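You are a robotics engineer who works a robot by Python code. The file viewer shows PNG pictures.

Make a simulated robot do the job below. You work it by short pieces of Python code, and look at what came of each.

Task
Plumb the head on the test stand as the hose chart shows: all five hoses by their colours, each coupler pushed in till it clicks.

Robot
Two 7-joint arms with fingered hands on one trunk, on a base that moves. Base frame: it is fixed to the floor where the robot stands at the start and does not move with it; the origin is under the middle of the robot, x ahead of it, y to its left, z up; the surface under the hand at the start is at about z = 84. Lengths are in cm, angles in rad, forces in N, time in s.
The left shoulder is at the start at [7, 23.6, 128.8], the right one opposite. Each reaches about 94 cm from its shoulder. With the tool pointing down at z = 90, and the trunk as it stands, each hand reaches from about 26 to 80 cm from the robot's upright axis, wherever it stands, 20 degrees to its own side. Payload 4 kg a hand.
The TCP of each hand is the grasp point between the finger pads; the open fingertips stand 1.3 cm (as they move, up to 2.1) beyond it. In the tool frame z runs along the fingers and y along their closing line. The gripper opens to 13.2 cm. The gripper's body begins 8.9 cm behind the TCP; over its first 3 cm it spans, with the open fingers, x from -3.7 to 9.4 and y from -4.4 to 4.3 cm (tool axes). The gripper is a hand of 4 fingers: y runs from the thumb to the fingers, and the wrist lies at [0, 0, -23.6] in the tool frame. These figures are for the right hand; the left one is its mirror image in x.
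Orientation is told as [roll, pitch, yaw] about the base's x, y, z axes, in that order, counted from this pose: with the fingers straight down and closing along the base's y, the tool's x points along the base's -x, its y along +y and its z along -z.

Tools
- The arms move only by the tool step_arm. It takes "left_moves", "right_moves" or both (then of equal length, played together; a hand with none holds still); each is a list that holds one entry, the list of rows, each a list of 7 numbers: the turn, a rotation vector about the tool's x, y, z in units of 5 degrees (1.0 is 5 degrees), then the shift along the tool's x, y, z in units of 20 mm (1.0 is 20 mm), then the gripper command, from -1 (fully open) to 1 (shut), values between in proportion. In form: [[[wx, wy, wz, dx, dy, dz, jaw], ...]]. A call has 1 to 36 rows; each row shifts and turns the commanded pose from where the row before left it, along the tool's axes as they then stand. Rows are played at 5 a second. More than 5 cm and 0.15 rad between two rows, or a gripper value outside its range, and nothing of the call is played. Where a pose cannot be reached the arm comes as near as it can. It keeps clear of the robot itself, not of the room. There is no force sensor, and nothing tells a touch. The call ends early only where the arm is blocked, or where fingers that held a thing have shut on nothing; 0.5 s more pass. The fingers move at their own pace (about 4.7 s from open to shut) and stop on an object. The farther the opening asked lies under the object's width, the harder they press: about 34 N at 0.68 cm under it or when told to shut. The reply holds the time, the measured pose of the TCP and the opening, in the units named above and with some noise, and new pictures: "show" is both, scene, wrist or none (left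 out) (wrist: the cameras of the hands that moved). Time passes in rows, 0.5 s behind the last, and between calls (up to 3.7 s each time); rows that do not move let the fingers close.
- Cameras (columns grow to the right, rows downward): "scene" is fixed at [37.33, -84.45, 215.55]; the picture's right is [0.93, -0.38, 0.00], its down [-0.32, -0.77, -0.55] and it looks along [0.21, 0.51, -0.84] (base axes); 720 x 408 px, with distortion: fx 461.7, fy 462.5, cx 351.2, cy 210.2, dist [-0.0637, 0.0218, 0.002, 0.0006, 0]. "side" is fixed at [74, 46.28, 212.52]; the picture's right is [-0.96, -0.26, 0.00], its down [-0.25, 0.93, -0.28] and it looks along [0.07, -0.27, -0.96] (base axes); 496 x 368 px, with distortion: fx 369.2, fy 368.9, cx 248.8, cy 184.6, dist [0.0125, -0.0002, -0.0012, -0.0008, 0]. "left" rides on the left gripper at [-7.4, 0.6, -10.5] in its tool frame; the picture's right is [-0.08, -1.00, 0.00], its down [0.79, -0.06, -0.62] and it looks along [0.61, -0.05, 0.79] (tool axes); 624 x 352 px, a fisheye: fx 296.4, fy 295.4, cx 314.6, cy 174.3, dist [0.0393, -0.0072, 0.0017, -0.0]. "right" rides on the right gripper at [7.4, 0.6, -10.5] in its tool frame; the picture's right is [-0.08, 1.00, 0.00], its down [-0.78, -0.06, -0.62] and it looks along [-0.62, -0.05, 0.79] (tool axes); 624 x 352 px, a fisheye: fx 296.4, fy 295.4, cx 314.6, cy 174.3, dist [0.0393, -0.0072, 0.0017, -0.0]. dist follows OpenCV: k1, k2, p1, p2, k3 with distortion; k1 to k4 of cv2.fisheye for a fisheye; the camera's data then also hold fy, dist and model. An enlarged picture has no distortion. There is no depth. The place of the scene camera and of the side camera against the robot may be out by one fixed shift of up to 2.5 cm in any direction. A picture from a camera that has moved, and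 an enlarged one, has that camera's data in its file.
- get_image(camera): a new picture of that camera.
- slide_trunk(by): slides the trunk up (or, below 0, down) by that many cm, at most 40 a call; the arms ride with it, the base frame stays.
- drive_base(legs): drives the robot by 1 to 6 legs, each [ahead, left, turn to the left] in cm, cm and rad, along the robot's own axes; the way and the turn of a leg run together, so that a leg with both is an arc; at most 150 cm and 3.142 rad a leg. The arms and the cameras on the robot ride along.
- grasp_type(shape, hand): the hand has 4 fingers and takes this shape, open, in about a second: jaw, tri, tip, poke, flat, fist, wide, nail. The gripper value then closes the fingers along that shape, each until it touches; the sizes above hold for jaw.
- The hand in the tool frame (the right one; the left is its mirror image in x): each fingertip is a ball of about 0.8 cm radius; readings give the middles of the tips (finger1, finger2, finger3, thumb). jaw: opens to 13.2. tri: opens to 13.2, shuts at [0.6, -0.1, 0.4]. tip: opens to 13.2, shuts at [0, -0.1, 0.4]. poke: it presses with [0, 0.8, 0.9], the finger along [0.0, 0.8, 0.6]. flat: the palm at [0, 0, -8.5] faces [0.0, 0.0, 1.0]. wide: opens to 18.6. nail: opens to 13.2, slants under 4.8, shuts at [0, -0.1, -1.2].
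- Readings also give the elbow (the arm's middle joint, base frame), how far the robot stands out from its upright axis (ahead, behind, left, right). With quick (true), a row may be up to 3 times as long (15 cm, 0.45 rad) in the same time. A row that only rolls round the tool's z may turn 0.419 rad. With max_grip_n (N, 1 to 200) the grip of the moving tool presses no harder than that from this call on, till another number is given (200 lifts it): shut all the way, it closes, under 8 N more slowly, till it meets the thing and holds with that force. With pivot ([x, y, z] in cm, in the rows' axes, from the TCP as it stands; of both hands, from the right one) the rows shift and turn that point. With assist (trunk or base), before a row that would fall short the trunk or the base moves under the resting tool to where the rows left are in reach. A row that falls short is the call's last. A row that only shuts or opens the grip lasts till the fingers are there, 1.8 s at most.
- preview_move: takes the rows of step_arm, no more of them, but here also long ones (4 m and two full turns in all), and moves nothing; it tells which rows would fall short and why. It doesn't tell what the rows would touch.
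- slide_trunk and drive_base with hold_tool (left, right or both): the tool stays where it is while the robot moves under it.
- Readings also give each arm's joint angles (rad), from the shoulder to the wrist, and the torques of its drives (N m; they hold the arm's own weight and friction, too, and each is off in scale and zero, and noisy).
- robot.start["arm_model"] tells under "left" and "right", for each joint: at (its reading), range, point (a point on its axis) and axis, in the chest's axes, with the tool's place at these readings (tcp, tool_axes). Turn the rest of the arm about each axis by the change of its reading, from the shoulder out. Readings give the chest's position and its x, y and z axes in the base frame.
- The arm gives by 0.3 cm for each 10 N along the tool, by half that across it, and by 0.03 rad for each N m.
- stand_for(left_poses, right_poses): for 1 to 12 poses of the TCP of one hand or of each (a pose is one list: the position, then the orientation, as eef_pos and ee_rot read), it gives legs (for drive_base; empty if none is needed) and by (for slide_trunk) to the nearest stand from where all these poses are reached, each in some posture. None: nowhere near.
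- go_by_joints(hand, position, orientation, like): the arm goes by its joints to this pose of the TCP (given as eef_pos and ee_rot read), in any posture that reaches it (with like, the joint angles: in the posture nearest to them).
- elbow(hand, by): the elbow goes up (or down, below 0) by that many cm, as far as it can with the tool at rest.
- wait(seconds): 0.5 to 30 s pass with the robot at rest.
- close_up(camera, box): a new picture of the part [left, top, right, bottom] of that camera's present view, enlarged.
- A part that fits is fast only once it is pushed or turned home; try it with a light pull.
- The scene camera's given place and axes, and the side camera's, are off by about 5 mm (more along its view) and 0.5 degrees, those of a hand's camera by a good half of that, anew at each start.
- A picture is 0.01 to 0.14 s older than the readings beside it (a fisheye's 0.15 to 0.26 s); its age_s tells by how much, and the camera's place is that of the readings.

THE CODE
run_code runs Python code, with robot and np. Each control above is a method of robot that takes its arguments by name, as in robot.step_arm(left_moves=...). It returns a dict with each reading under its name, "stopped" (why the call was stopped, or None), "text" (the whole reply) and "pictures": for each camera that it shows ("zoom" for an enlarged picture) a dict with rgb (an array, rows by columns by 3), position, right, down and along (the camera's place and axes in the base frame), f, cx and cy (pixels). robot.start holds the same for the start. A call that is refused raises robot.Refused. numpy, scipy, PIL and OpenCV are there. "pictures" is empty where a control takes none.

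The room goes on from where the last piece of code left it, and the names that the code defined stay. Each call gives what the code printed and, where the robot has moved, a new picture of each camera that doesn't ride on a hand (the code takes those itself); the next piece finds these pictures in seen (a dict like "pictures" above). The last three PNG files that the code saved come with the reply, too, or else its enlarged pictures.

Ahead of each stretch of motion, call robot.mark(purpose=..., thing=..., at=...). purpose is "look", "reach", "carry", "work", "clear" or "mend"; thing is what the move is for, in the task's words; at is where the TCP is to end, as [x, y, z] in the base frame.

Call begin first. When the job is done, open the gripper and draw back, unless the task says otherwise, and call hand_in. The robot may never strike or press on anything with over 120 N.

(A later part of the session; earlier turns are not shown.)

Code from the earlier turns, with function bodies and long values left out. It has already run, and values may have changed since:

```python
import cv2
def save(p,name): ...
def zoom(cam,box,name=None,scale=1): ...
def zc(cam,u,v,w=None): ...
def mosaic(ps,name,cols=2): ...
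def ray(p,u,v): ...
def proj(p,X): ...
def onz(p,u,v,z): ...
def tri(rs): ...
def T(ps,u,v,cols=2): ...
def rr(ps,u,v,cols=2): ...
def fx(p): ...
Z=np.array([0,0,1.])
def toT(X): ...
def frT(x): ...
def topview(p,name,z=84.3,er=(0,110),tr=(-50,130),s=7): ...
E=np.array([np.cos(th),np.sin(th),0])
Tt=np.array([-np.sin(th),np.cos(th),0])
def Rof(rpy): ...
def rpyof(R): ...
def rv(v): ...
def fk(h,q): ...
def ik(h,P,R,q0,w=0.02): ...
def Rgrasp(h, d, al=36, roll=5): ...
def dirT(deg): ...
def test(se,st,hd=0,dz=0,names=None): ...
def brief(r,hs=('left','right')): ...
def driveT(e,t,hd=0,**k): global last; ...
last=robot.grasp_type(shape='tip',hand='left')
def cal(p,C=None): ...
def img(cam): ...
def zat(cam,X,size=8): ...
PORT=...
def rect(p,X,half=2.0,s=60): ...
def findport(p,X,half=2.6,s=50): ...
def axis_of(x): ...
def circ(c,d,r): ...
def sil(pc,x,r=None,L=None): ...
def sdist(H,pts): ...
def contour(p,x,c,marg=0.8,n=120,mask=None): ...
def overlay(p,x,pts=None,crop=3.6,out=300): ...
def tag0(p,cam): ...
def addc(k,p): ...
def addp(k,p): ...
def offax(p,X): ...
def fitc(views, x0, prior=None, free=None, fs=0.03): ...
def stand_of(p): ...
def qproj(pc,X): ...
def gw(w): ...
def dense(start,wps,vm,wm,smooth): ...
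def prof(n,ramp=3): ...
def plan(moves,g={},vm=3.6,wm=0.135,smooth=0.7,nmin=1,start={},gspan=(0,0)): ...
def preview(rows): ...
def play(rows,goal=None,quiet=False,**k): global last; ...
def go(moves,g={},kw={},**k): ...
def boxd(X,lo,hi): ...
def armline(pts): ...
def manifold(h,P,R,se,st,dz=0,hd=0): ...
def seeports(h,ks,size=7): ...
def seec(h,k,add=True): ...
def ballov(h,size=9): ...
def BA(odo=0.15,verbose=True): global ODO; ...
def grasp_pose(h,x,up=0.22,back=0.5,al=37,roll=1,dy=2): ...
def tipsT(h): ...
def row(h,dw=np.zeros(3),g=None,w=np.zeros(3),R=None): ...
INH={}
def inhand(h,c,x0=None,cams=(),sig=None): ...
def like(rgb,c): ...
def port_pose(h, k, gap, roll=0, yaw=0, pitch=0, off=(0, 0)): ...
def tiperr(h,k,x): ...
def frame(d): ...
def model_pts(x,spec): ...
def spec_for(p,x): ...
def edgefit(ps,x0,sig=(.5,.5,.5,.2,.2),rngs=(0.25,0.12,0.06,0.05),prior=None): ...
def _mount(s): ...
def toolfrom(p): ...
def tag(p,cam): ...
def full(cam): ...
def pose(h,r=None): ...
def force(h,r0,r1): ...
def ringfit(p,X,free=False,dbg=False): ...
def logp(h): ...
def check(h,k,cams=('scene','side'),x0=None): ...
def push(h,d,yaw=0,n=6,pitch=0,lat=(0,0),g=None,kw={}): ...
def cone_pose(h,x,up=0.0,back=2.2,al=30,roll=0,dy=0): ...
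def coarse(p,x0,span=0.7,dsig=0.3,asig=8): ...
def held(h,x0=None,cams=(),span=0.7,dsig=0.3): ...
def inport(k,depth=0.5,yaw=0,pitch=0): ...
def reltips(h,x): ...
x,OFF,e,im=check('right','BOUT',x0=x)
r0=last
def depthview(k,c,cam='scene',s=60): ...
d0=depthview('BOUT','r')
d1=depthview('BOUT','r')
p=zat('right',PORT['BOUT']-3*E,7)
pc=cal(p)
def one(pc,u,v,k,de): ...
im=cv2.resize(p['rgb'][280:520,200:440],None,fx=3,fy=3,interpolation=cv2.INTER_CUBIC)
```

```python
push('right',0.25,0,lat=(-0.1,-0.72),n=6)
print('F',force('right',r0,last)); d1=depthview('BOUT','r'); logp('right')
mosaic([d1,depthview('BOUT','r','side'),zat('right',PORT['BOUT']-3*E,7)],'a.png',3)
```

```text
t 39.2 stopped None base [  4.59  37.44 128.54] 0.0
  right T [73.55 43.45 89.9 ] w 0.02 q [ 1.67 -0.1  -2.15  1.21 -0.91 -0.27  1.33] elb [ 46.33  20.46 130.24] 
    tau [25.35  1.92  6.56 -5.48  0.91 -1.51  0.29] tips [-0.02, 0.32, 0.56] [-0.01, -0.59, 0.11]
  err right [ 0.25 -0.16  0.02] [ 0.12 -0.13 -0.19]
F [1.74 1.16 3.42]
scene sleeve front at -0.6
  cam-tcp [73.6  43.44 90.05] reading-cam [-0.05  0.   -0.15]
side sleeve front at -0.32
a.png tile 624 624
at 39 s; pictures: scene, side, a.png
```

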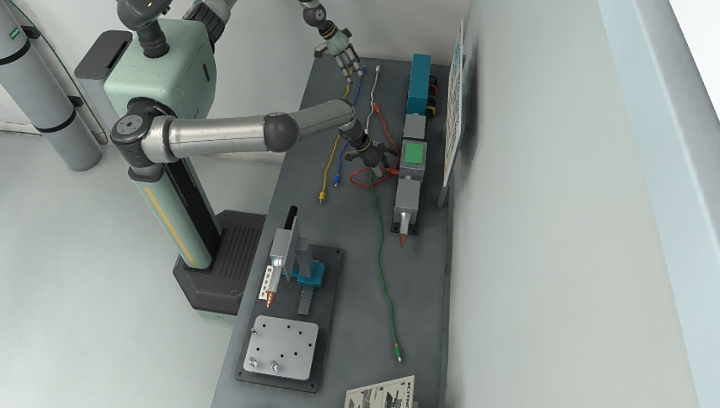

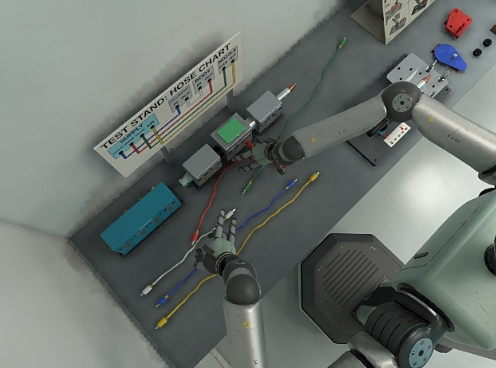

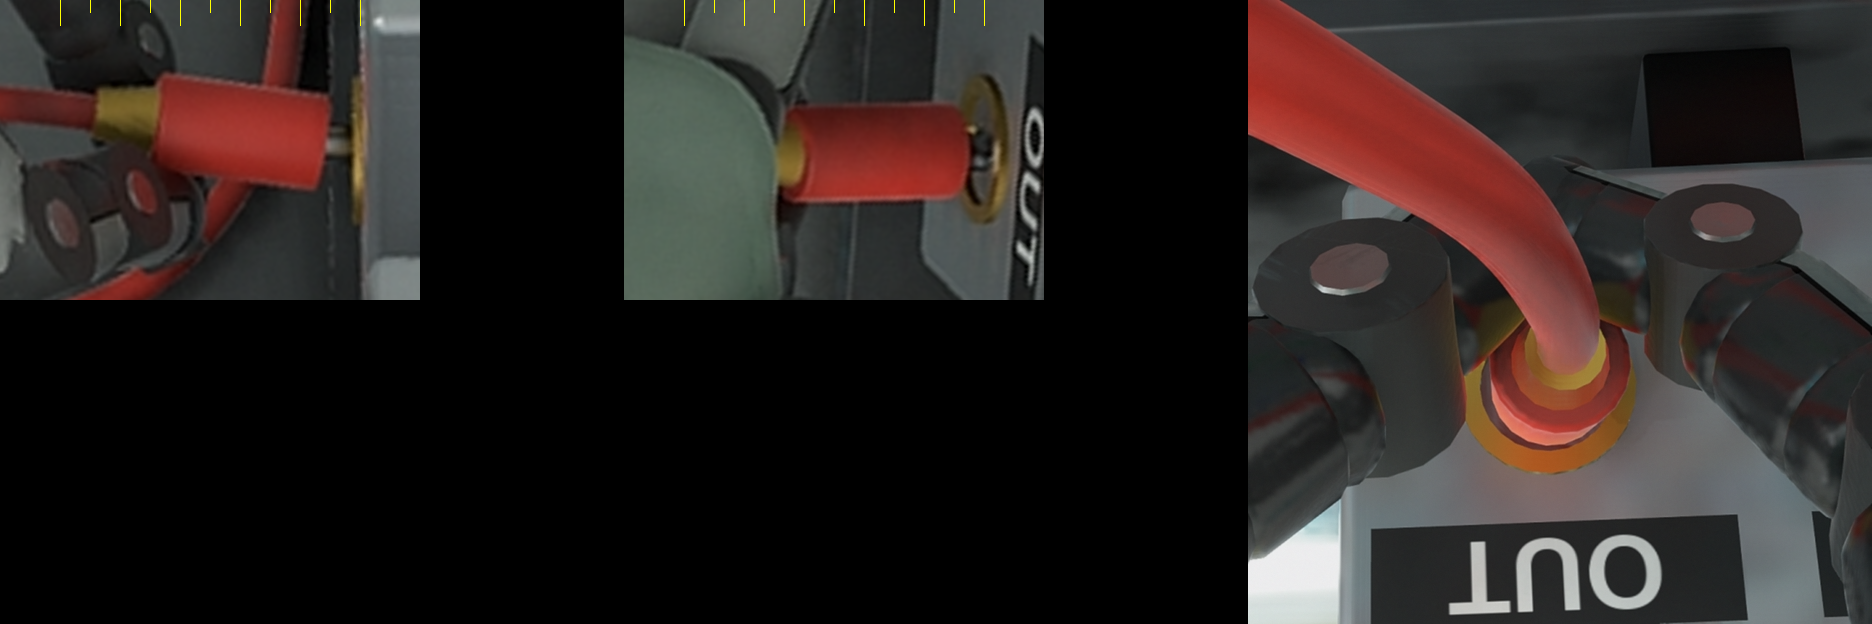

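```python
robot.mark(purpose='mend',thing='red hose coupler',at=(PORT['BOUT']-3.1*E+0.3*Z).tolist())
play({'right':[row('right',-0.1*Z-0.1*E,g=gw(2.6)),row('right',-0.1*E,g=gw(2.6)),row('right',0.05*Z,g=gw(2.6)),row('right',0.15*Z,g=gw(2.6)),row('right',0.3*Z+0.1*E,g=gw(2.6)),row('right',0.3*Z+0.2*E,g=gw(2.6))]})
x,OFF,e,im=check('right','BOUT',x0=inport('BOUT',0.5,3,-2)); reltips('right',x)
mosaic(im+[depthview('BOUT','r')],'a.png',4); save({'rgb':ballov('right',7)},'b.png')
```

```text
t 40.8 stopped None base [  4.58  37.44 128.54] 0.0
  right T [73.91 43.41 90.77] w 2.62 q [ 1.68 -0.09 -2.14  1.21 -0.92 -0.27  1.33] elb [ 46.25  20.44 130.64] 
    tau [22.92  1.32  5.78 -3.29  0.36 -0.58  0.28] tips [-0.03, 2.02, 0.49] [-0.01, -2.31, 0.25]
held [75.44 43.6  91.04] [ 0.33 -5.59] in tool [-1.3   0.11  0.61] [-0.78 -0.02  0.62] cost 2.9
ring off [-0.06  0.29] TIP-PORT [ 0.75  0.   -0.05] idle front -1.46
  cam-tcp [74.02 43.46 90.84] reading-cam [-0.11 -0.05 -0.07]
tips rel (along,left,up) finger [-1.1   1.89 -0.71] thumb [-1.18 -2.45 -0.51]
scene sleeve front at -0.63
a.png tile 420 420
at 41 s; pictures: scene, side, a.png, b.png
```

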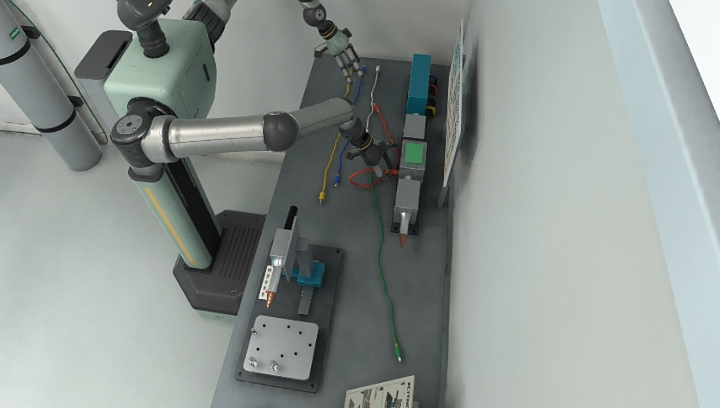

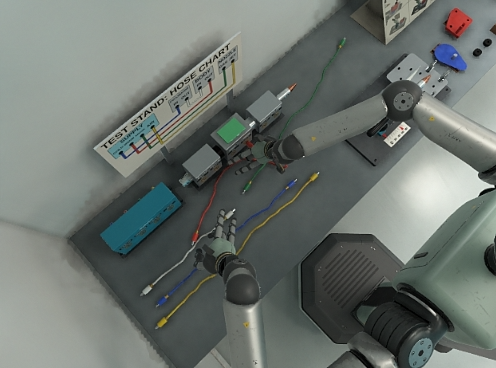

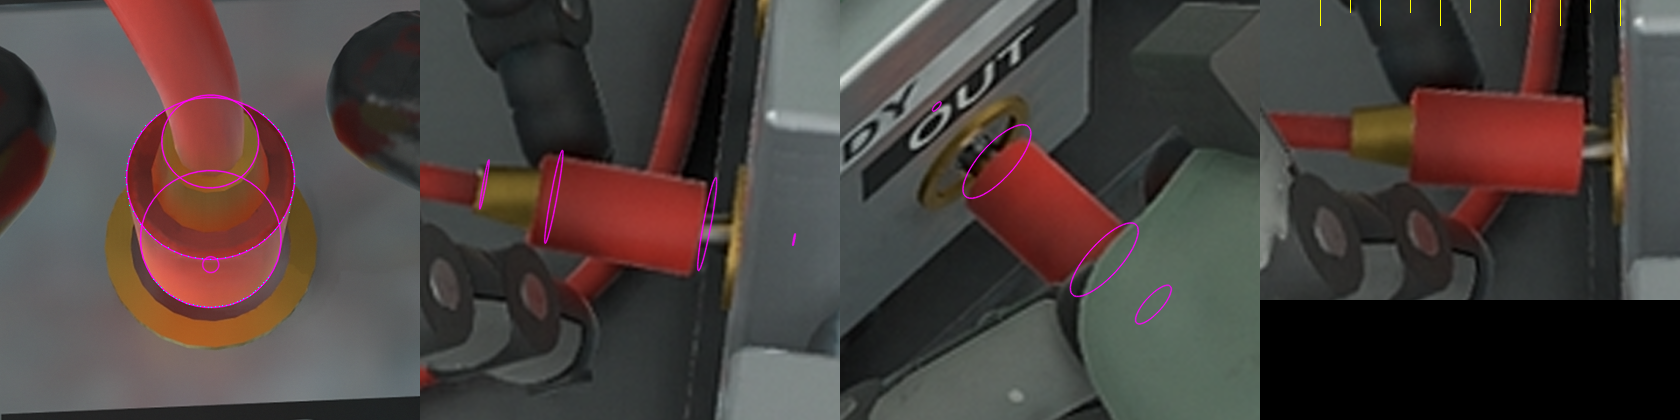

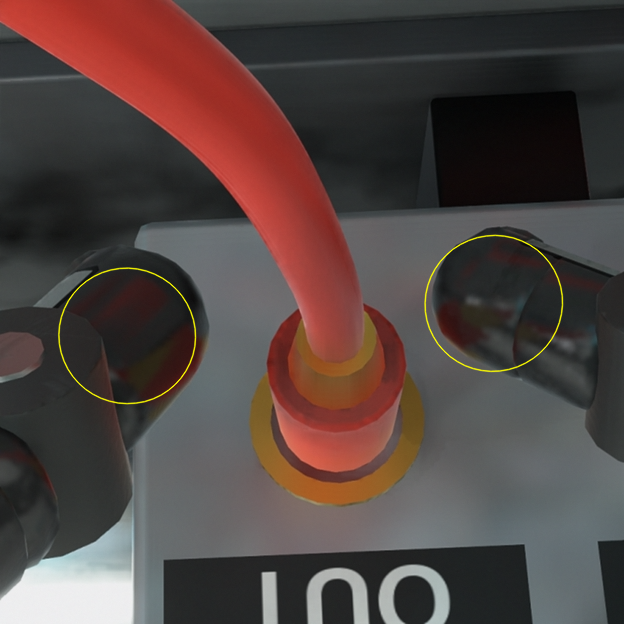

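```python
go({'right':[cone_pose('right',x,up=0,back=0.6,al=39,roll=2,dy=2)]},{'right':gw(2.1)},vm=0.4,wm=0.05)
x,OFF,e,im=check('right','BOUT',x0=x); t_=reltips('right',x)
b0=ballov('right',6)
up=(t_[1,2]+t_[3,2])/2
if abs(up)<0.15:
    play({'right':[row('right',g=gw(0.9)),row('right',g=gw(0.9)),row('right',g=gw(0.9))]})
    x,OFF,e,im2=check('right','BOUT',x0=x); t_=reltips('right',x); im+=im2; print(last['right_fingertips']); r0=last
mosaic(im,'a.png',3); mosaic([b0,ballov('right',6)],'b.png')
```

```text
t 42.1 stopped None base [  4.58  37.44 128.54] 0.0
  right T [74.46 43.67 91.24] w 2.22 q [ 1.68 -0.07 -2.13  1.23 -0.88 -0.27  1.32] elb [ 46.18  19.15 130.92] 
    tau [22.02  1.2   6.07 -3.16  0.64 -0.52  0.3 ] tips [-0.05, 1.92, 0.48] [0.02, -2.0, 0.42]
  err right [-0.1  -0.04 -0.06] [ 0.11 -0.21 -0.01]
held [75.2  43.46 90.71] [ 2.35 -4.82] in tool [-0.2  -0.18  0.92] [-0.78  0.    0.62] cost 6.0
ring off [-0.11 -0.07] TIP-PORT [0.51 0.01 0.02] idle front -1.01
  cam-tcp [74.52 43.59 91.37] reading-cam [-0.05  0.08 -0.13]
tips rel (along,left,up) finger [-0.39  2.09  0.33] thumb [-0.49 -1.83  0.19]
a.png tile 420 420
b.png tile 624 624
at 42 s; pictures: scene, side, a.png, b.png
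```

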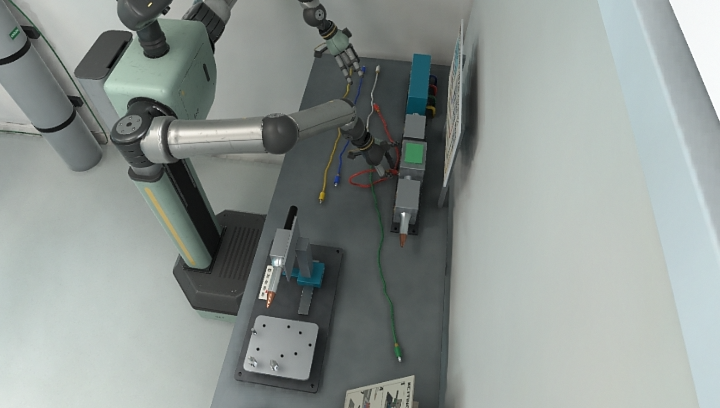

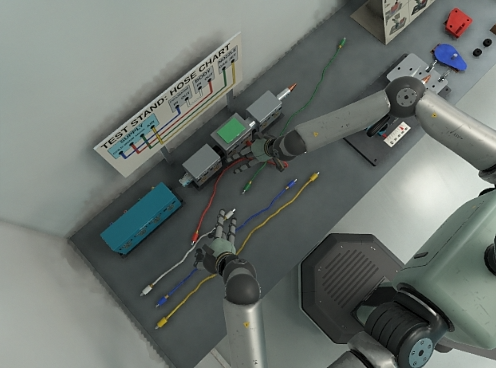

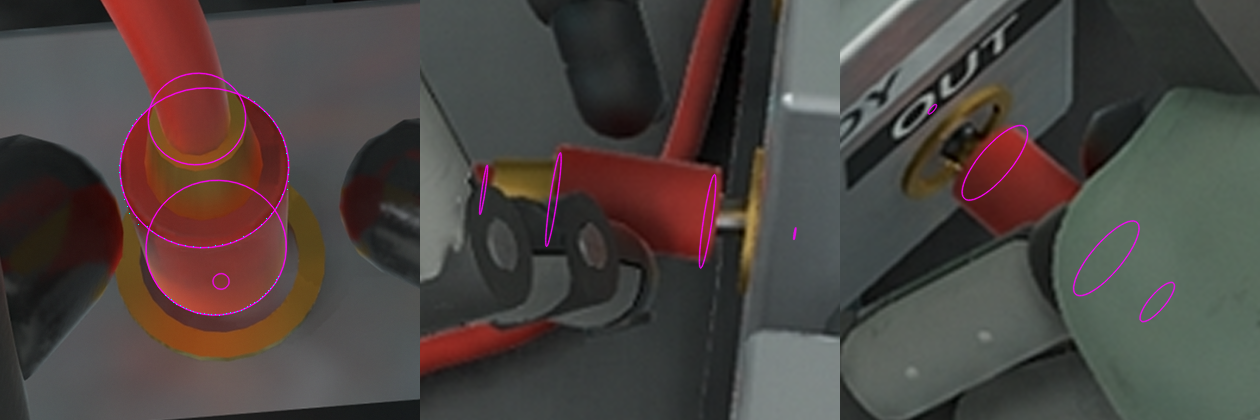

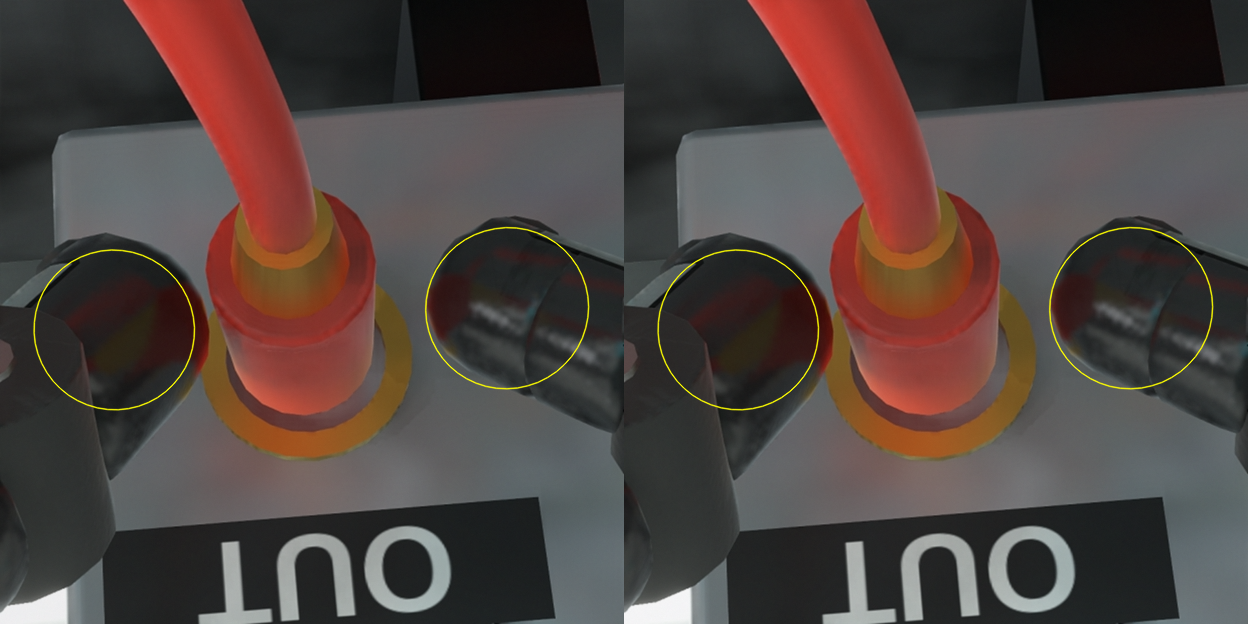

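```python
d_=-0.30*Z-0.17*Tt-0.15*E
play({'right':[row('right',d_/2),row('right',d_/2)]})
x,OFF,e,im=check('right','BOUT',x0=x); t_=reltips('right',x)
b0=ballov('right',6)
up=(t_[1,2]+t_[3,2])/2
if -0.2<up<0.1:
    play({'right':[row('right',g=gw(0.9)),row('right',g=gw(0.9)),row('right',g=gw(0.9))]})
    x,OFF,e,im2=check('right','BOUT',x0=x); t_=reltips('right',x); im+=im2; print(last['right_fingertips']); r0=last
mosaic(im,'a.png',3); mosaic([b0,ballov('right',6)],'b.png')
```

```text
t 42.8 stopped None base [  4.58  37.44 128.54] 0.0
  right T [74.31 43.44 91.17] w 2.26 q [ 1.68 -0.06 -2.13  1.24 -0.88 -0.28  1.32] elb [ 46.22  18.62 130.78] 
    tau [22.84  1.79  6.25 -2.66  0.62 -0.61  0.33] tips [-0.05, 1.92, 0.48] [-0.07, -2.02, 0.3]
held [75.16 43.51 90.68] [ 2.49 -4.81] in tool [-0.39 -0.06  0.88] [-0.78  0.    0.62] cost 4.5
ring off [-0.06 -0.11] TIP-PORT [0.47 0.01 0.03] idle front -1.06
  cam-tcp [74.35 43.52 91.19] reading-cam [-0.03 -0.08 -0.02]
tips rel (along,left,up) finger [-0.51  1.98  0.17] thumb [-0.62 -1.96  0.18]
a.png tile 420 420
b.png tile 624 624
at 43 s; pictures: scene, side, a.png, b.png
```

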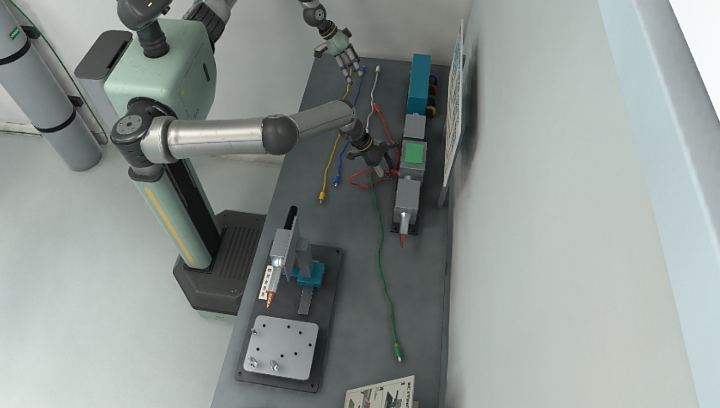

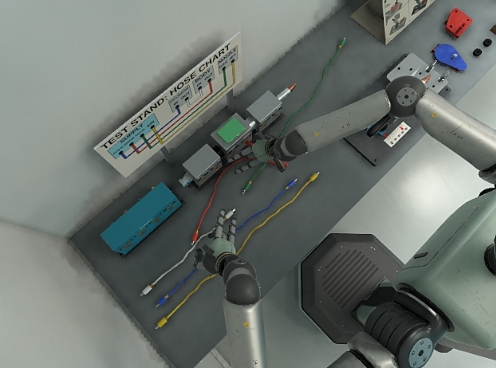

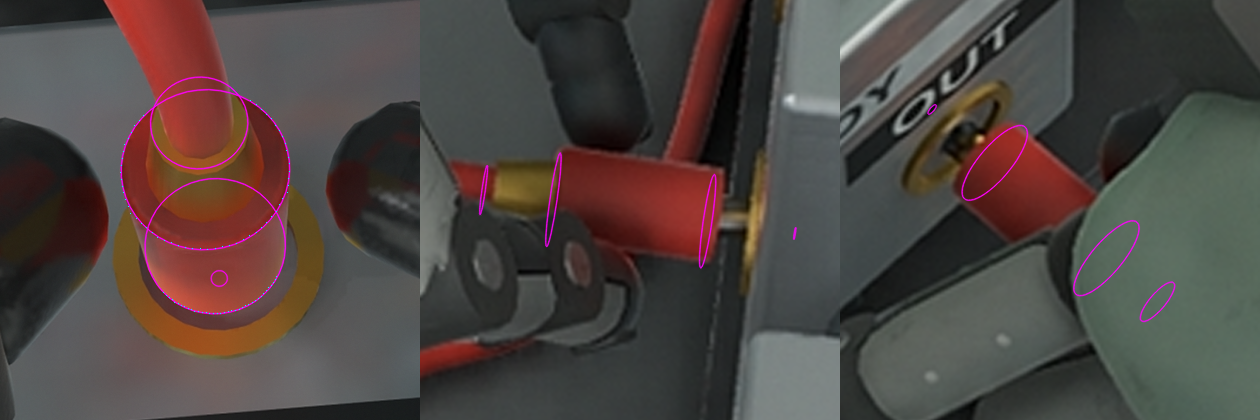

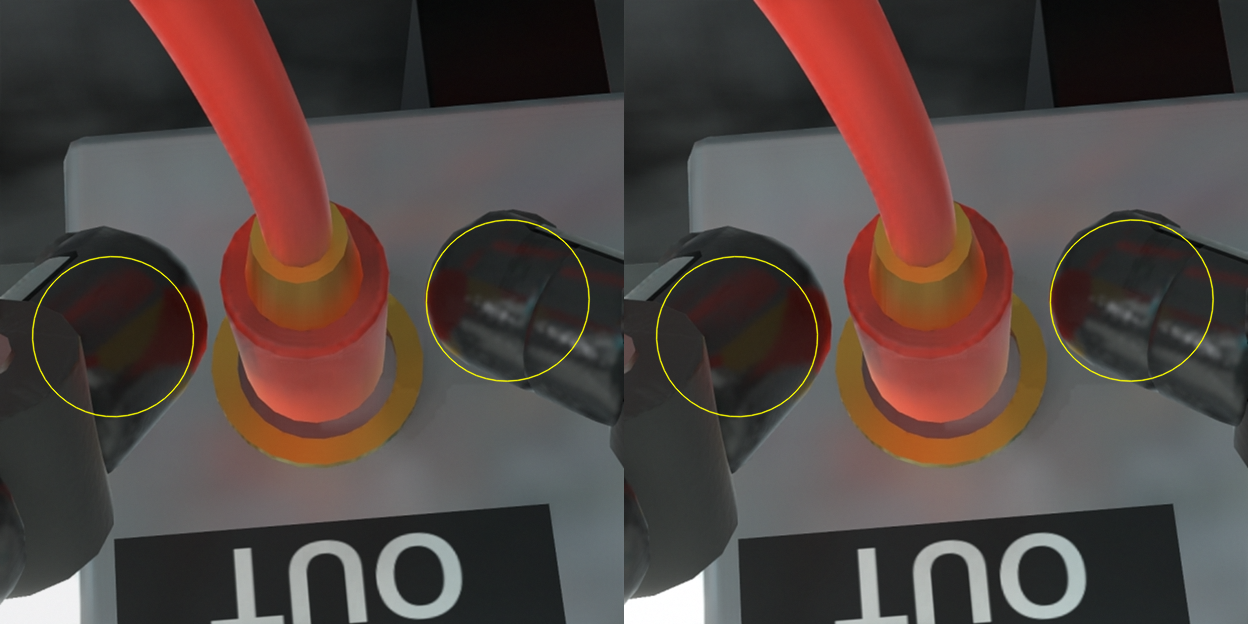

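```python
play({'right':[row('right',-0.15*Z),row('right',g=gw(0.9)),row('right',g=gw(0.9)),row('right',g=gw(0.9))]})
x,OFF,e,im=check('right','BOUT',x0=x); t_=reltips('right',x); print(last['right_fingertips']); r0=last
mosaic(im,'a.png',3); mosaic([ballov('right',6)],'b.png',1)
```

```text
t 44.5 stopped None base [  4.59  37.44 128.54] 0.0
  right T [74.37 43.44 90.86] w 1.43 q [ 1.68 -0.06 -2.14  1.24 -0.87 -0.28  1.32] elb [ 46.23  18.88 130.76] 
    tau [23.04  0.82  6.3  -3.25  0.35 -0.23  0.3 ] tips [0.06, 1.31, 0.35] [-0.02, -1.41, 0.2]
held [75.17 43.43 90.86] [ 1.73 -5.7 ] in tool [-0.63  0.06  0.59] [-0.77 -0.01  0.63] cost 8.7
ring off [-0.17  0.04] TIP-PORT [0.48 0.   0.01] idle front -0.67
  cam-tcp [74.33 43.34 91.  ] reading-cam [ 0.04  0.1  -0.14]
tips rel (along,left,up) finger [-0.7   1.25 -0.2 ] thumb [-0.7  -1.47 -0.13]
[[2.31, 8.81, -0.18], [0.06, 1.31, 0.35], [-2.32, 8.82, -0.21], [-0.02, -1.41, 0.2]]
a.png tile 420 420
b.png tile 624 624
at 45 s; pictures: scene, side, a.png, b.png
```

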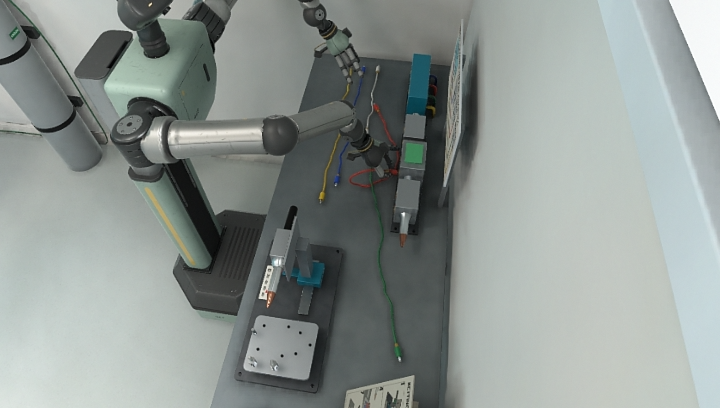

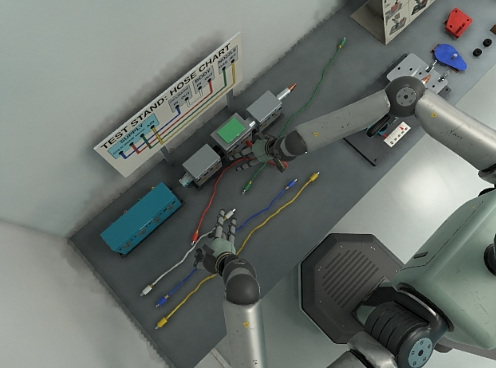

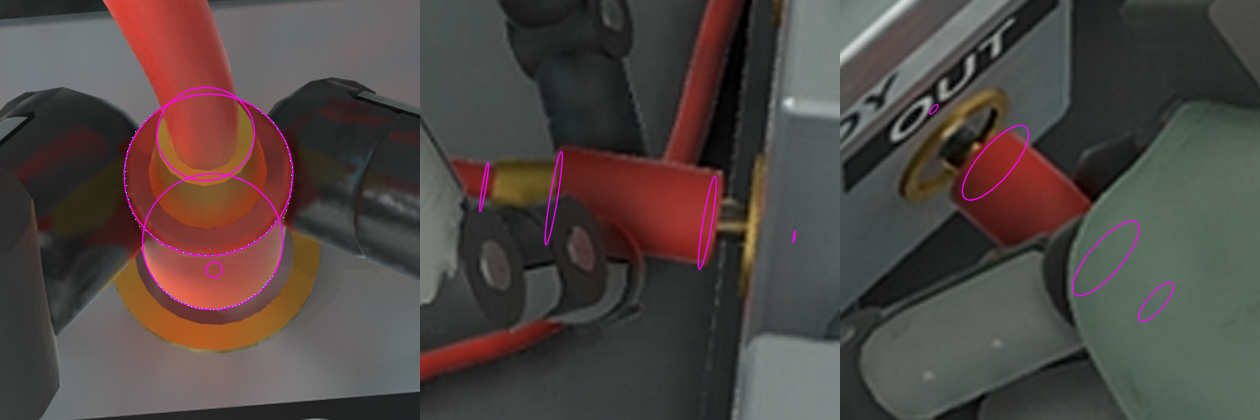

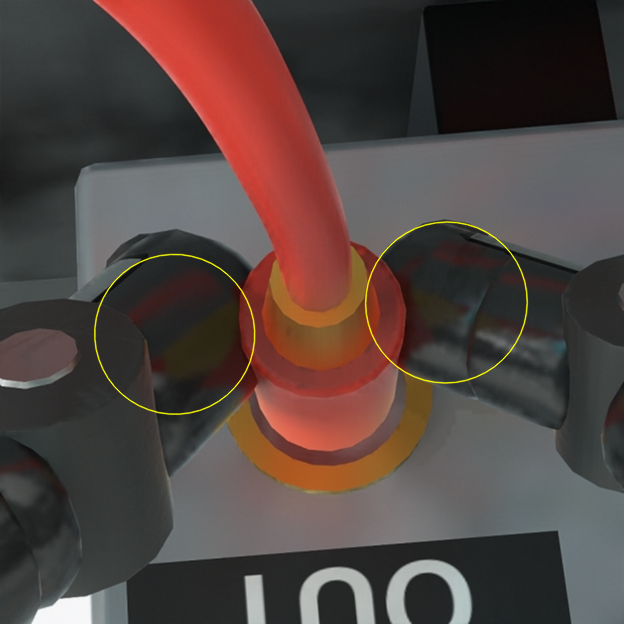

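```python
robot.mark(purpose='work',thing='red hose coupler into BODY OUT',at=(pose('right')[0]+0.7*E-0.25*Z).tolist())
push('right',0.4,0,pitch=5.5,n=5)
print('F',force('right',r0,last)); x,OFF,e,im=check('right','BOUT',cams=()); t_=reltips('right',x); print(last['right_fingertips'])
mosaic(im+[depthview('BOUT','r'),depthview('BOUT','r','side')],'a.png',3)
```

```text
t 45.8 stopped None base [  4.57  37.43 128.47] 0.0
  right T [74.45 43.54 90.65] w 1.44 q [ 1.67 -0.06 -2.16  1.29 -0.84 -0.41  1.34] elb [ 46.41  18.46 130.25] 
    tau [24.41  2.68  6.04 -4.33  1.29 -1.57  0.46] tips [0.06, 1.31, 0.35] [0.05, -1.3, 0.26]
  err right [-0.25  0.15  0.1 ] [-0.09  0.4   0.21]
F [ 7.86  1.94 -2.31]
held [75.26 43.58 90.76] [ 0.46 -1.28] in tool [-0.59  0.05  0.55] [-0.77 -0.04  0.64] cost 6.0
ring off [-0.07  0.14] TIP-PORT [ 0.58 -0.01  0.02] idle front -0.62
  cam-tcp [74.45 43.49 90.82] reading-cam [-0.01  0.05 -0.17]
tips rel (along,left,up) finger [-0.67  1.24 -0.22] thumb [-0.63 -1.37 -0.23]
[[2.3, 8.79, 0.0], [0.06, 1.31, 0.35], [-2.32, 8.67, -0.03], [0.05, -1.3, 0.26]]
scene sleeve front at -0.62
side sleeve front at -0.43
a.png tile 420 420
at 46 s; pictures: scene, side, a.png
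```

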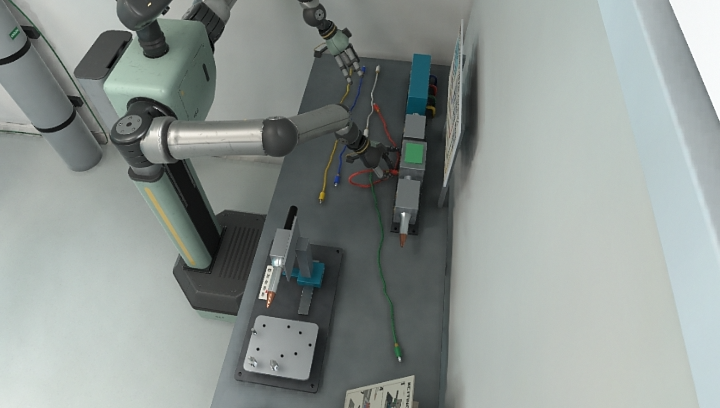

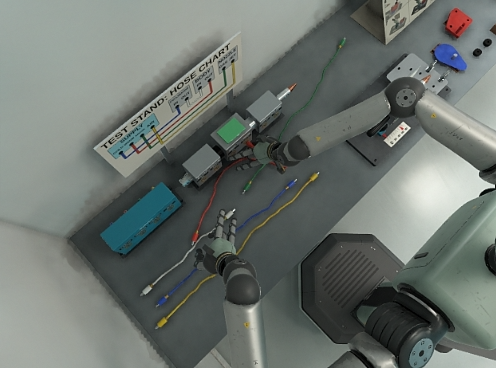

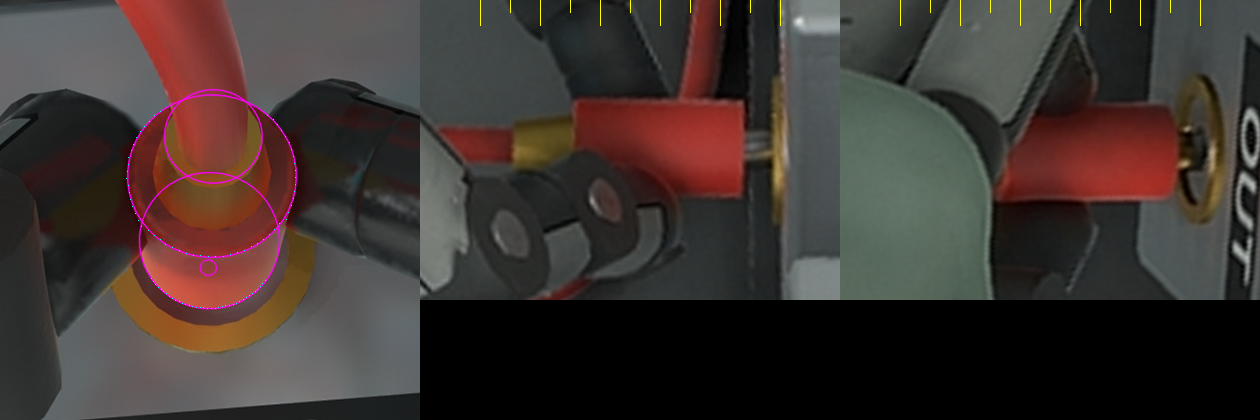

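```python
push('right',0.4,0,lat=(0,-0.03),n=4,g=1)
print('F',force('right',r0,last)); x,OFF,e,im=check('right','BOUT',cams=()); t_=reltips('right',x); print(last['right_fingertips'])
mosaic(im+[depthview('BOUT','r'),depthview('BOUT','r','side')],'a.png',3)
```

```text
t 46.8 stopped None base [  4.58  37.44 128.92] 0.0
  right T [74.52 43.5  90.59] w 1.44 q [ 1.67 -0.07 -2.18  1.27 -0.82 -0.39  1.34] elb [ 46.4   19.06 130.29] 
    tau [26.14  2.91  6.32 -6.71  1.36 -2.03  0.25] tips [0.06, 1.31, 0.35] [0.05, -1.3, 0.26]
  err right [-0.26  0.04 -0.19] [-0.01  0.1   0.11]
F [10.86  2.12 -1.48]
held [75.37 43.64 90.56] [ 0.27 -1.91] in tool [-0.57  0.07  0.52] [-0.76 -0.04  0.65] cost 5.3
ring off [-0.02 -0.09] TIP-PORT [ 0.69 -0.01  0.02] idle front -0.49
  cam-tcp [74.6  43.53 90.6 ] reading-cam [-0.08 -0.03 -0.01]
tips rel (along,left,up) finger [-0.64  1.22 -0.25] thumb [-0.58 -1.39 -0.25]
[[2.3, 8.79, 0.0], [0.06, 1.31, 0.35], [-2.32, 8.67, -0.03], [0.05, -1.3, 0.26]]
scene sleeve front at -0.47
side sleeve front at -0.27
a.png tile 420 420
at 47 s; pictures: scene, side, a.png
```

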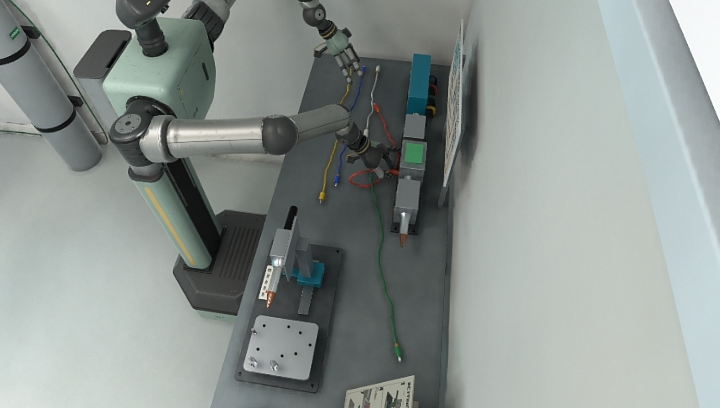

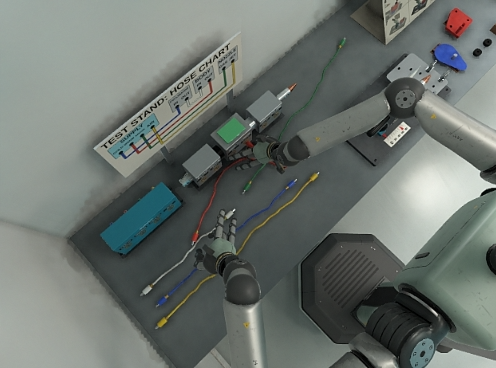

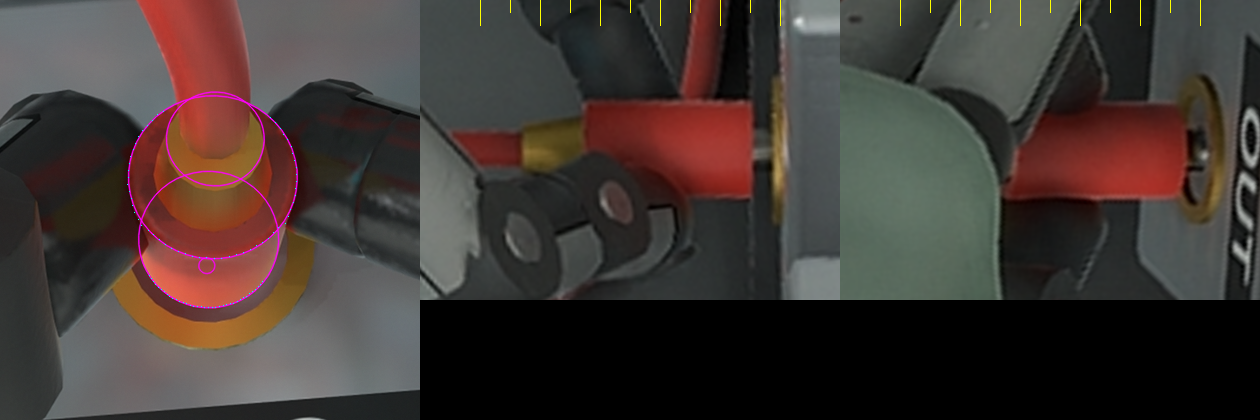

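```python
push('right',0.45,0,lat=(0,-0.08),n=4,g=1)
print('F',force('right',r0,last)); x,OFF,e,im=check('right','BOUT',cams=()); t_=reltips('right',x); print(last['right_fingertips'])
mosaic(im+[depthview('BOUT','r'),depthview('BOUT','r','side')],'a.png',3)
```

```text
t 48.0 stopped None base [  4.58  37.44 128.9 ] 0.0
  right T [75.   43.46 90.55] w 1.46 q [ 1.66 -0.07 -2.18  1.25 -0.81 -0.38  1.33] elb [ 46.64  19.13 130.36] 
    tau [25.44  3.02  6.3  -7.19  1.71 -2.11  0.23] tips [0.06, 1.31, 0.35] [0.05, -1.3, 0.26]
  err right [-0.03 -0.08 -0.15] [-0.05  0.07 -0.04]
F [13.72  3.38 -4.13]
held [75.74 43.56 90.37] [-0.17  0.58] in tool [-0.57  0.08  0.45] [-0.79 -0.05  0.61] cost 7.3
ring off [-0.12 -0.17] TIP-PORT [ 1.07 -0.    0.03] idle front -0.06
  cam-tcp [75.02 43.45 90.37] reading-cam [-0.03  0.01  0.18]
tips rel (along,left,up) finger [-0.62  1.21 -0.27] thumb [-0.54 -1.4  -0.28]
[[2.3, 8.79, 0.0], [0.06, 1.31, 0.35], [-2.32, 8.67, -0.03], [0.05, -1.3, 0.26]]
scene sleeve front at -0.15
side sleeve front at 0.15
a.png tile 420 420
at 48 s; pictures: scene, side, a.png
```

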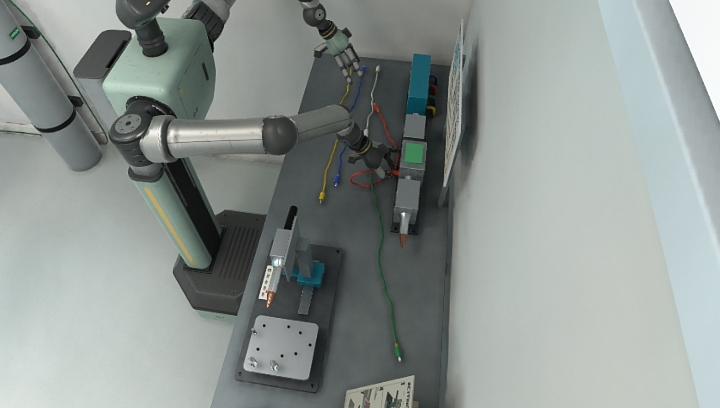

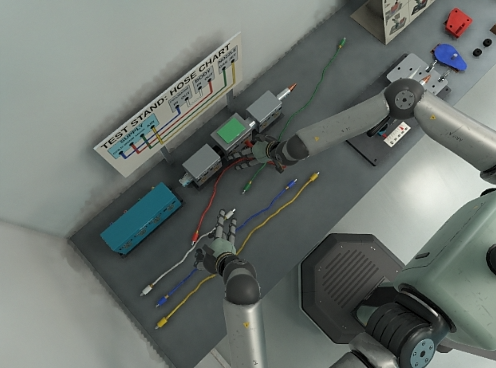

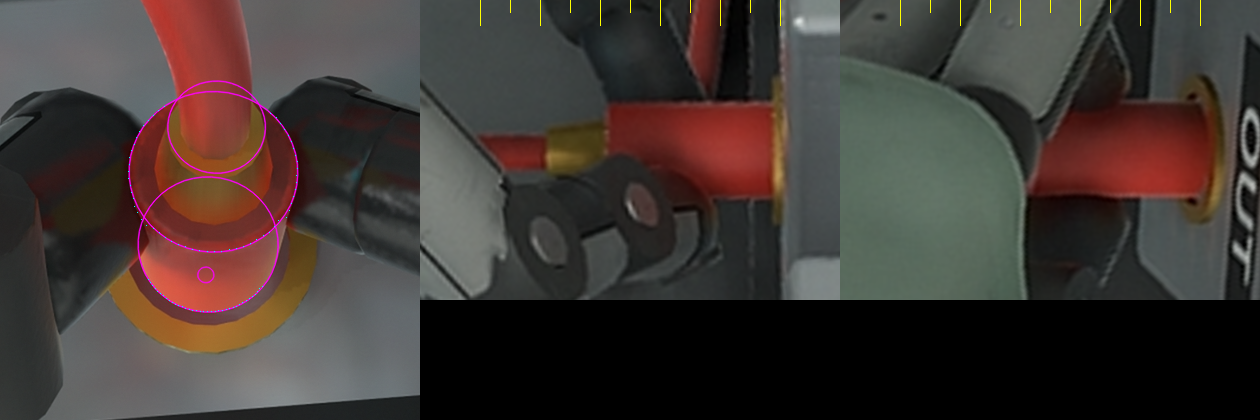

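```python
push('right',0.2,0,n=2,g=1); print('F',force('right',r0,last)); d0=[depthview('BOUT','r'),depthview('BOUT','r','side')]
push('right',-1.1,0,n=5,g=1); print('F',force('right',r0,last)); d0+=[depthview('BOUT','r'),depthview('BOUT','r','side')]
x,OFF,e,im=check('right','BOUT',cams=())
mosaic(d0,'a.png',2)
```

```text
t 48.6 stopped None base [  4.58  37.44 128.9 ] 0.0
  right T [75.05 43.54 90.49] w 1.46 q [ 1.66 -0.07 -2.18  1.24 -0.81 -0.38  1.32] elb [ 46.68  19.33 130.08] 
    tau [25.58  3.86  5.72 -7.2   1.69 -2.3   0.21] tips [0.06, 1.31, 0.35] [0.05, -1.3, 0.26]
  err right [-0.   -0.08  0.21] [ 0.04 -0.02  0.14]
F [14.9   2.94 -4.73]
scene sleeve front at -0.15
side sleeve front at 0.17
t 49.8 stopped None base [  4.61  37.44 128.84] 0.0
  right T [75.03 43.46 90.5 ] w 1.46 q [ 1.67 -0.06 -2.18  1.27 -0.82 -0.4   1.34] elb [ 46.38  18.9  130.39] 
    tau [21.04  0.52  6.4  -1.52  0.01  0.21  0.3 ] tips [0.06, 1.31, 0.35] [0.05, -1.3, 0.26]
  err right [ 1.03 -0.01  0.08] [ 0.01 -0.43 -0.23]
F [-3.13 -0.6  -0.75]
scene sleeve front at -0.15
side sleeve front at 0.17
held [75.97 43.48 90.63] [ 0.42 -0.5 ] in tool [-0.62  0.09  0.55] [-0.77 -0.04  0.64] cost 7.7
ring off [-0.18  0.07] TIP-PORT [1.3  0.01 0.  ] idle front 0.06
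  cam-tcp [75.15 43.35 90.66] reading-cam [-0.11  0.11 -0.16]
a.png tile 420 300
at 50 s; pictures: scene, side, a.png
```

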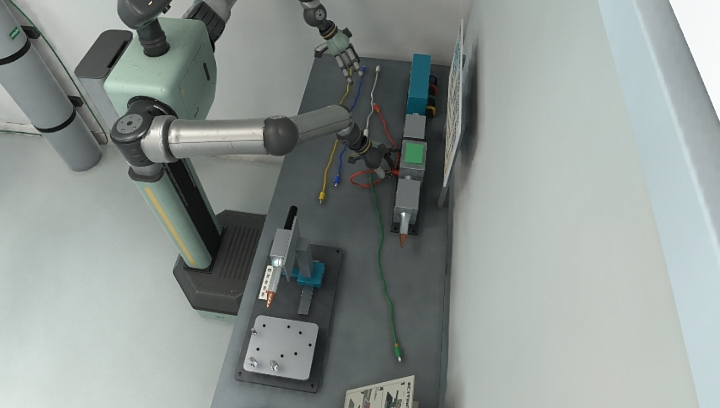

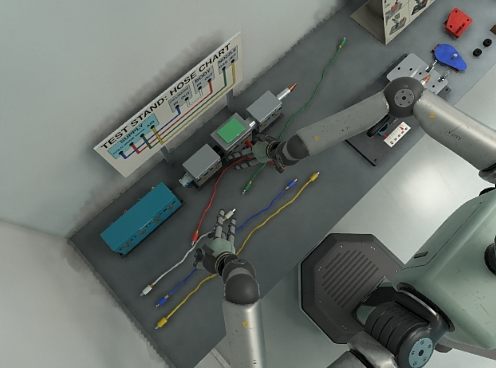

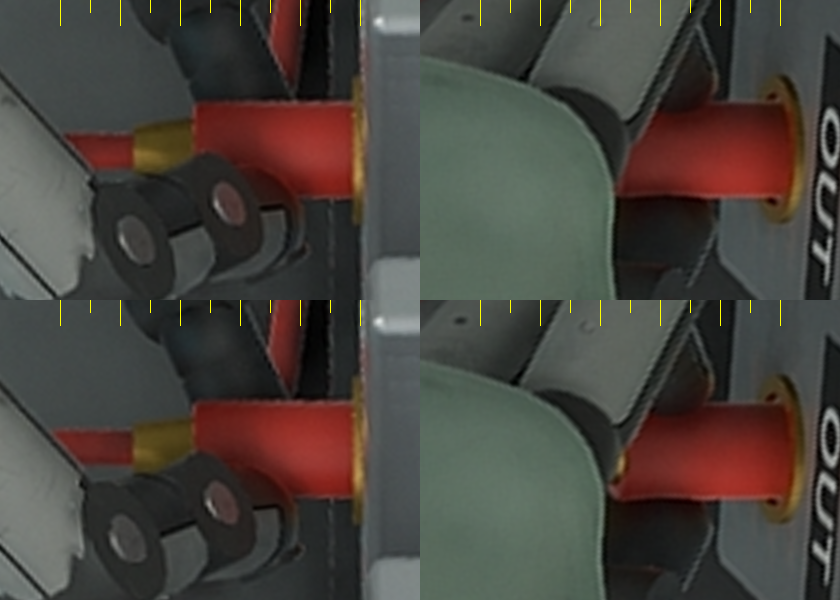

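```python
push('right',-0.45,0,n=3,g=1); print('F',force('right',r0,last)); d0=[depthview('BOUT','r'),depthview('BOUT','r','side')]
mosaic(d0,'a.png',2)
topview(cal(zat('side',frT([63,65,85]),100)),'b.png',z=84.6,er=(40,90),tr=(15,115),s=12)
```

```text
t 50.8 stopped None base [  4.59  37.44 128.84] 0.0
  right T [74.77 43.51 90.6 ] w 1.47 q [ 1.67 -0.06 -2.17  1.29 -0.82 -0.41  1.35] elb [ 46.35  18.73 130.5 ] 
    tau [18.82 -0.58  6.45  0.73 -0.4   1.1   0.33] tips [0.06, 1.31, 0.35] [0.05, -1.3, 0.26]
  err right [ 0.28  0.05 -0.02] [ 0.21 -0.35 -0.11]
F [-8.51 -1.29 -0.84]
scene sleeve front at -0.15
side sleeve front at 0.15
a.png tile 420 300
at 51 s; pictures: scene, side, a.png, b.png
```

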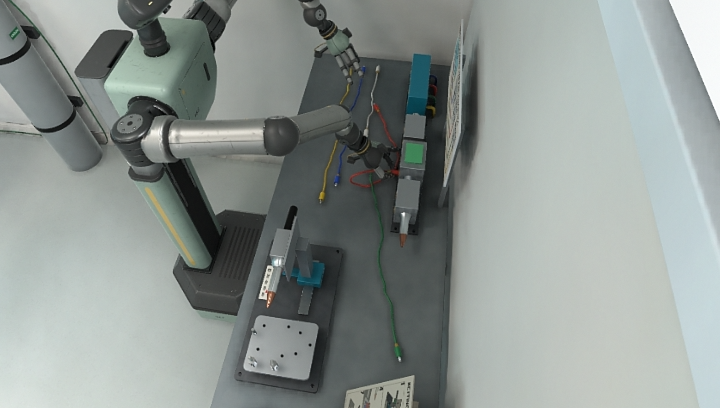

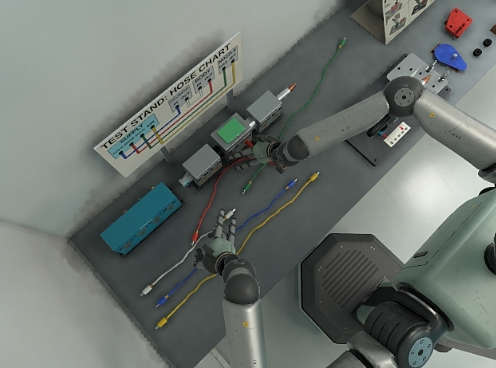

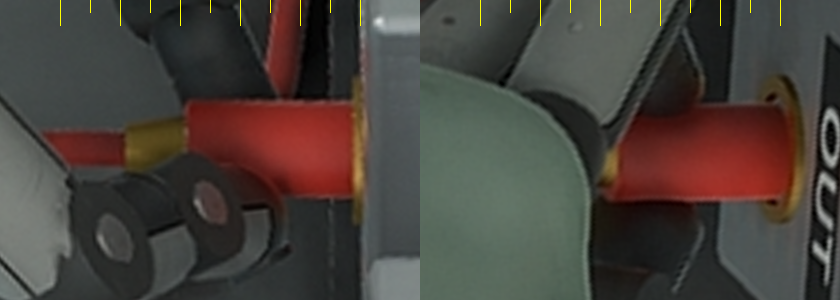

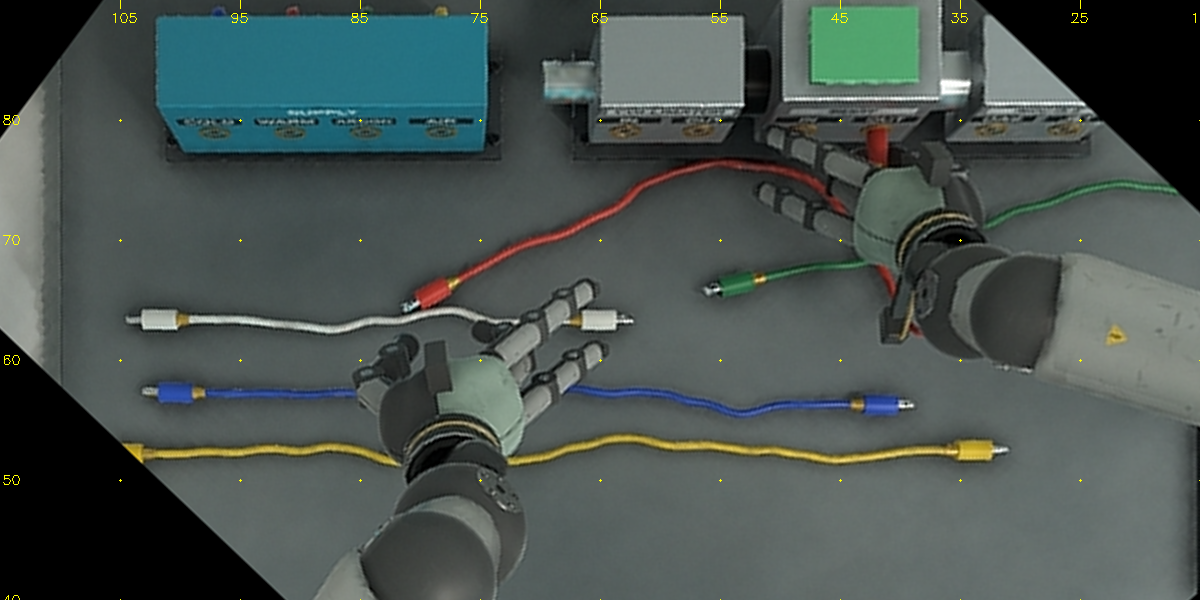

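```python
def depthview(k,c,cam='scene',s=60):
    p=zat(cam,PORT[k]-2*E); pc=cal(p); v=PORT[k]-pc['position']; w=np.cross(E,v); w/=np.linalg.norm(w)
    if w@Tt<0: w=-w
    ee,ww=np.meshgrid(np.arange(-6,1,1/s),np.arange(2.5,-2.5,-1/s)); Q=PORT[k]+ee[...,None]*E+ww[...,None]*w
    q=proj(pc,Q.reshape(-1,3)).reshape(*ee.shape,2).astype(np.float32); im=cv2.remap(p['rgb'],q[...,0],q[...,1],cv2.INTER_CUBIC)
    L_=like(im,c); m=L_[np.abs(ww[:,0])<0.9].mean(0); ok=np.where((m>0.5)&(ee[0]<0.4))[0]
    m2=L_[(ww[:,0]>0.4)&(ww[:,0]<0.7)].mean(0) if cam=='scene' else L_[np.abs(ww[:,0])<0.2].mean(0); j=int((6-1.9)*s)
    while j>0 and m2[j]>0.5: j-=1
    if len(ok): print(cam,'sleeve front',round(ee[0,ok[-1]],2),'rear',round(ee[0,j],2))
    for e_ in np.arange(-5,0.1,0.5): xx=int((e_+6)*s); cv2.line(im,(xx,0),(xx,25 if e_%1==0 else 12),(255,255,0))
    return im
depthview('BOUT','r')
push('right',-0.4,0,n=3,g=1); print('F',force('right',r0,last)); d0=[depthview('BOUT','r'),depthview('BOUT','r','side')]
mosaic(d0,'a.png',2)
```

```text
scene sleeve front -0.15 rear -2.88
t 52.0 stopped None base [  4.56  37.44 128.82] 0.0
  right T [73.9 43.5 90.6] w 1.47 q [ 1.67 -0.05 -2.17  1.31 -0.84 -0.42  1.36] elb [ 46.46  18.73 130.36] 
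    tau [22.14  0.65  5.4  -3.4   0.5  -0.6   0.24] tips [0.06, 1.31, 0.35] [0.05, -1.3, 0.26]
  err right [-0.72  0.01  0.02] [-0.06  0.55  0.06]
F [ 2.96  0.85 -3.05]
scene sleeve front -1.22 rear -4.02
side sleeve front -1.03 rear -3.83
a.png tile 420 300
at 53 s; pictures: scene, side, a.png
```

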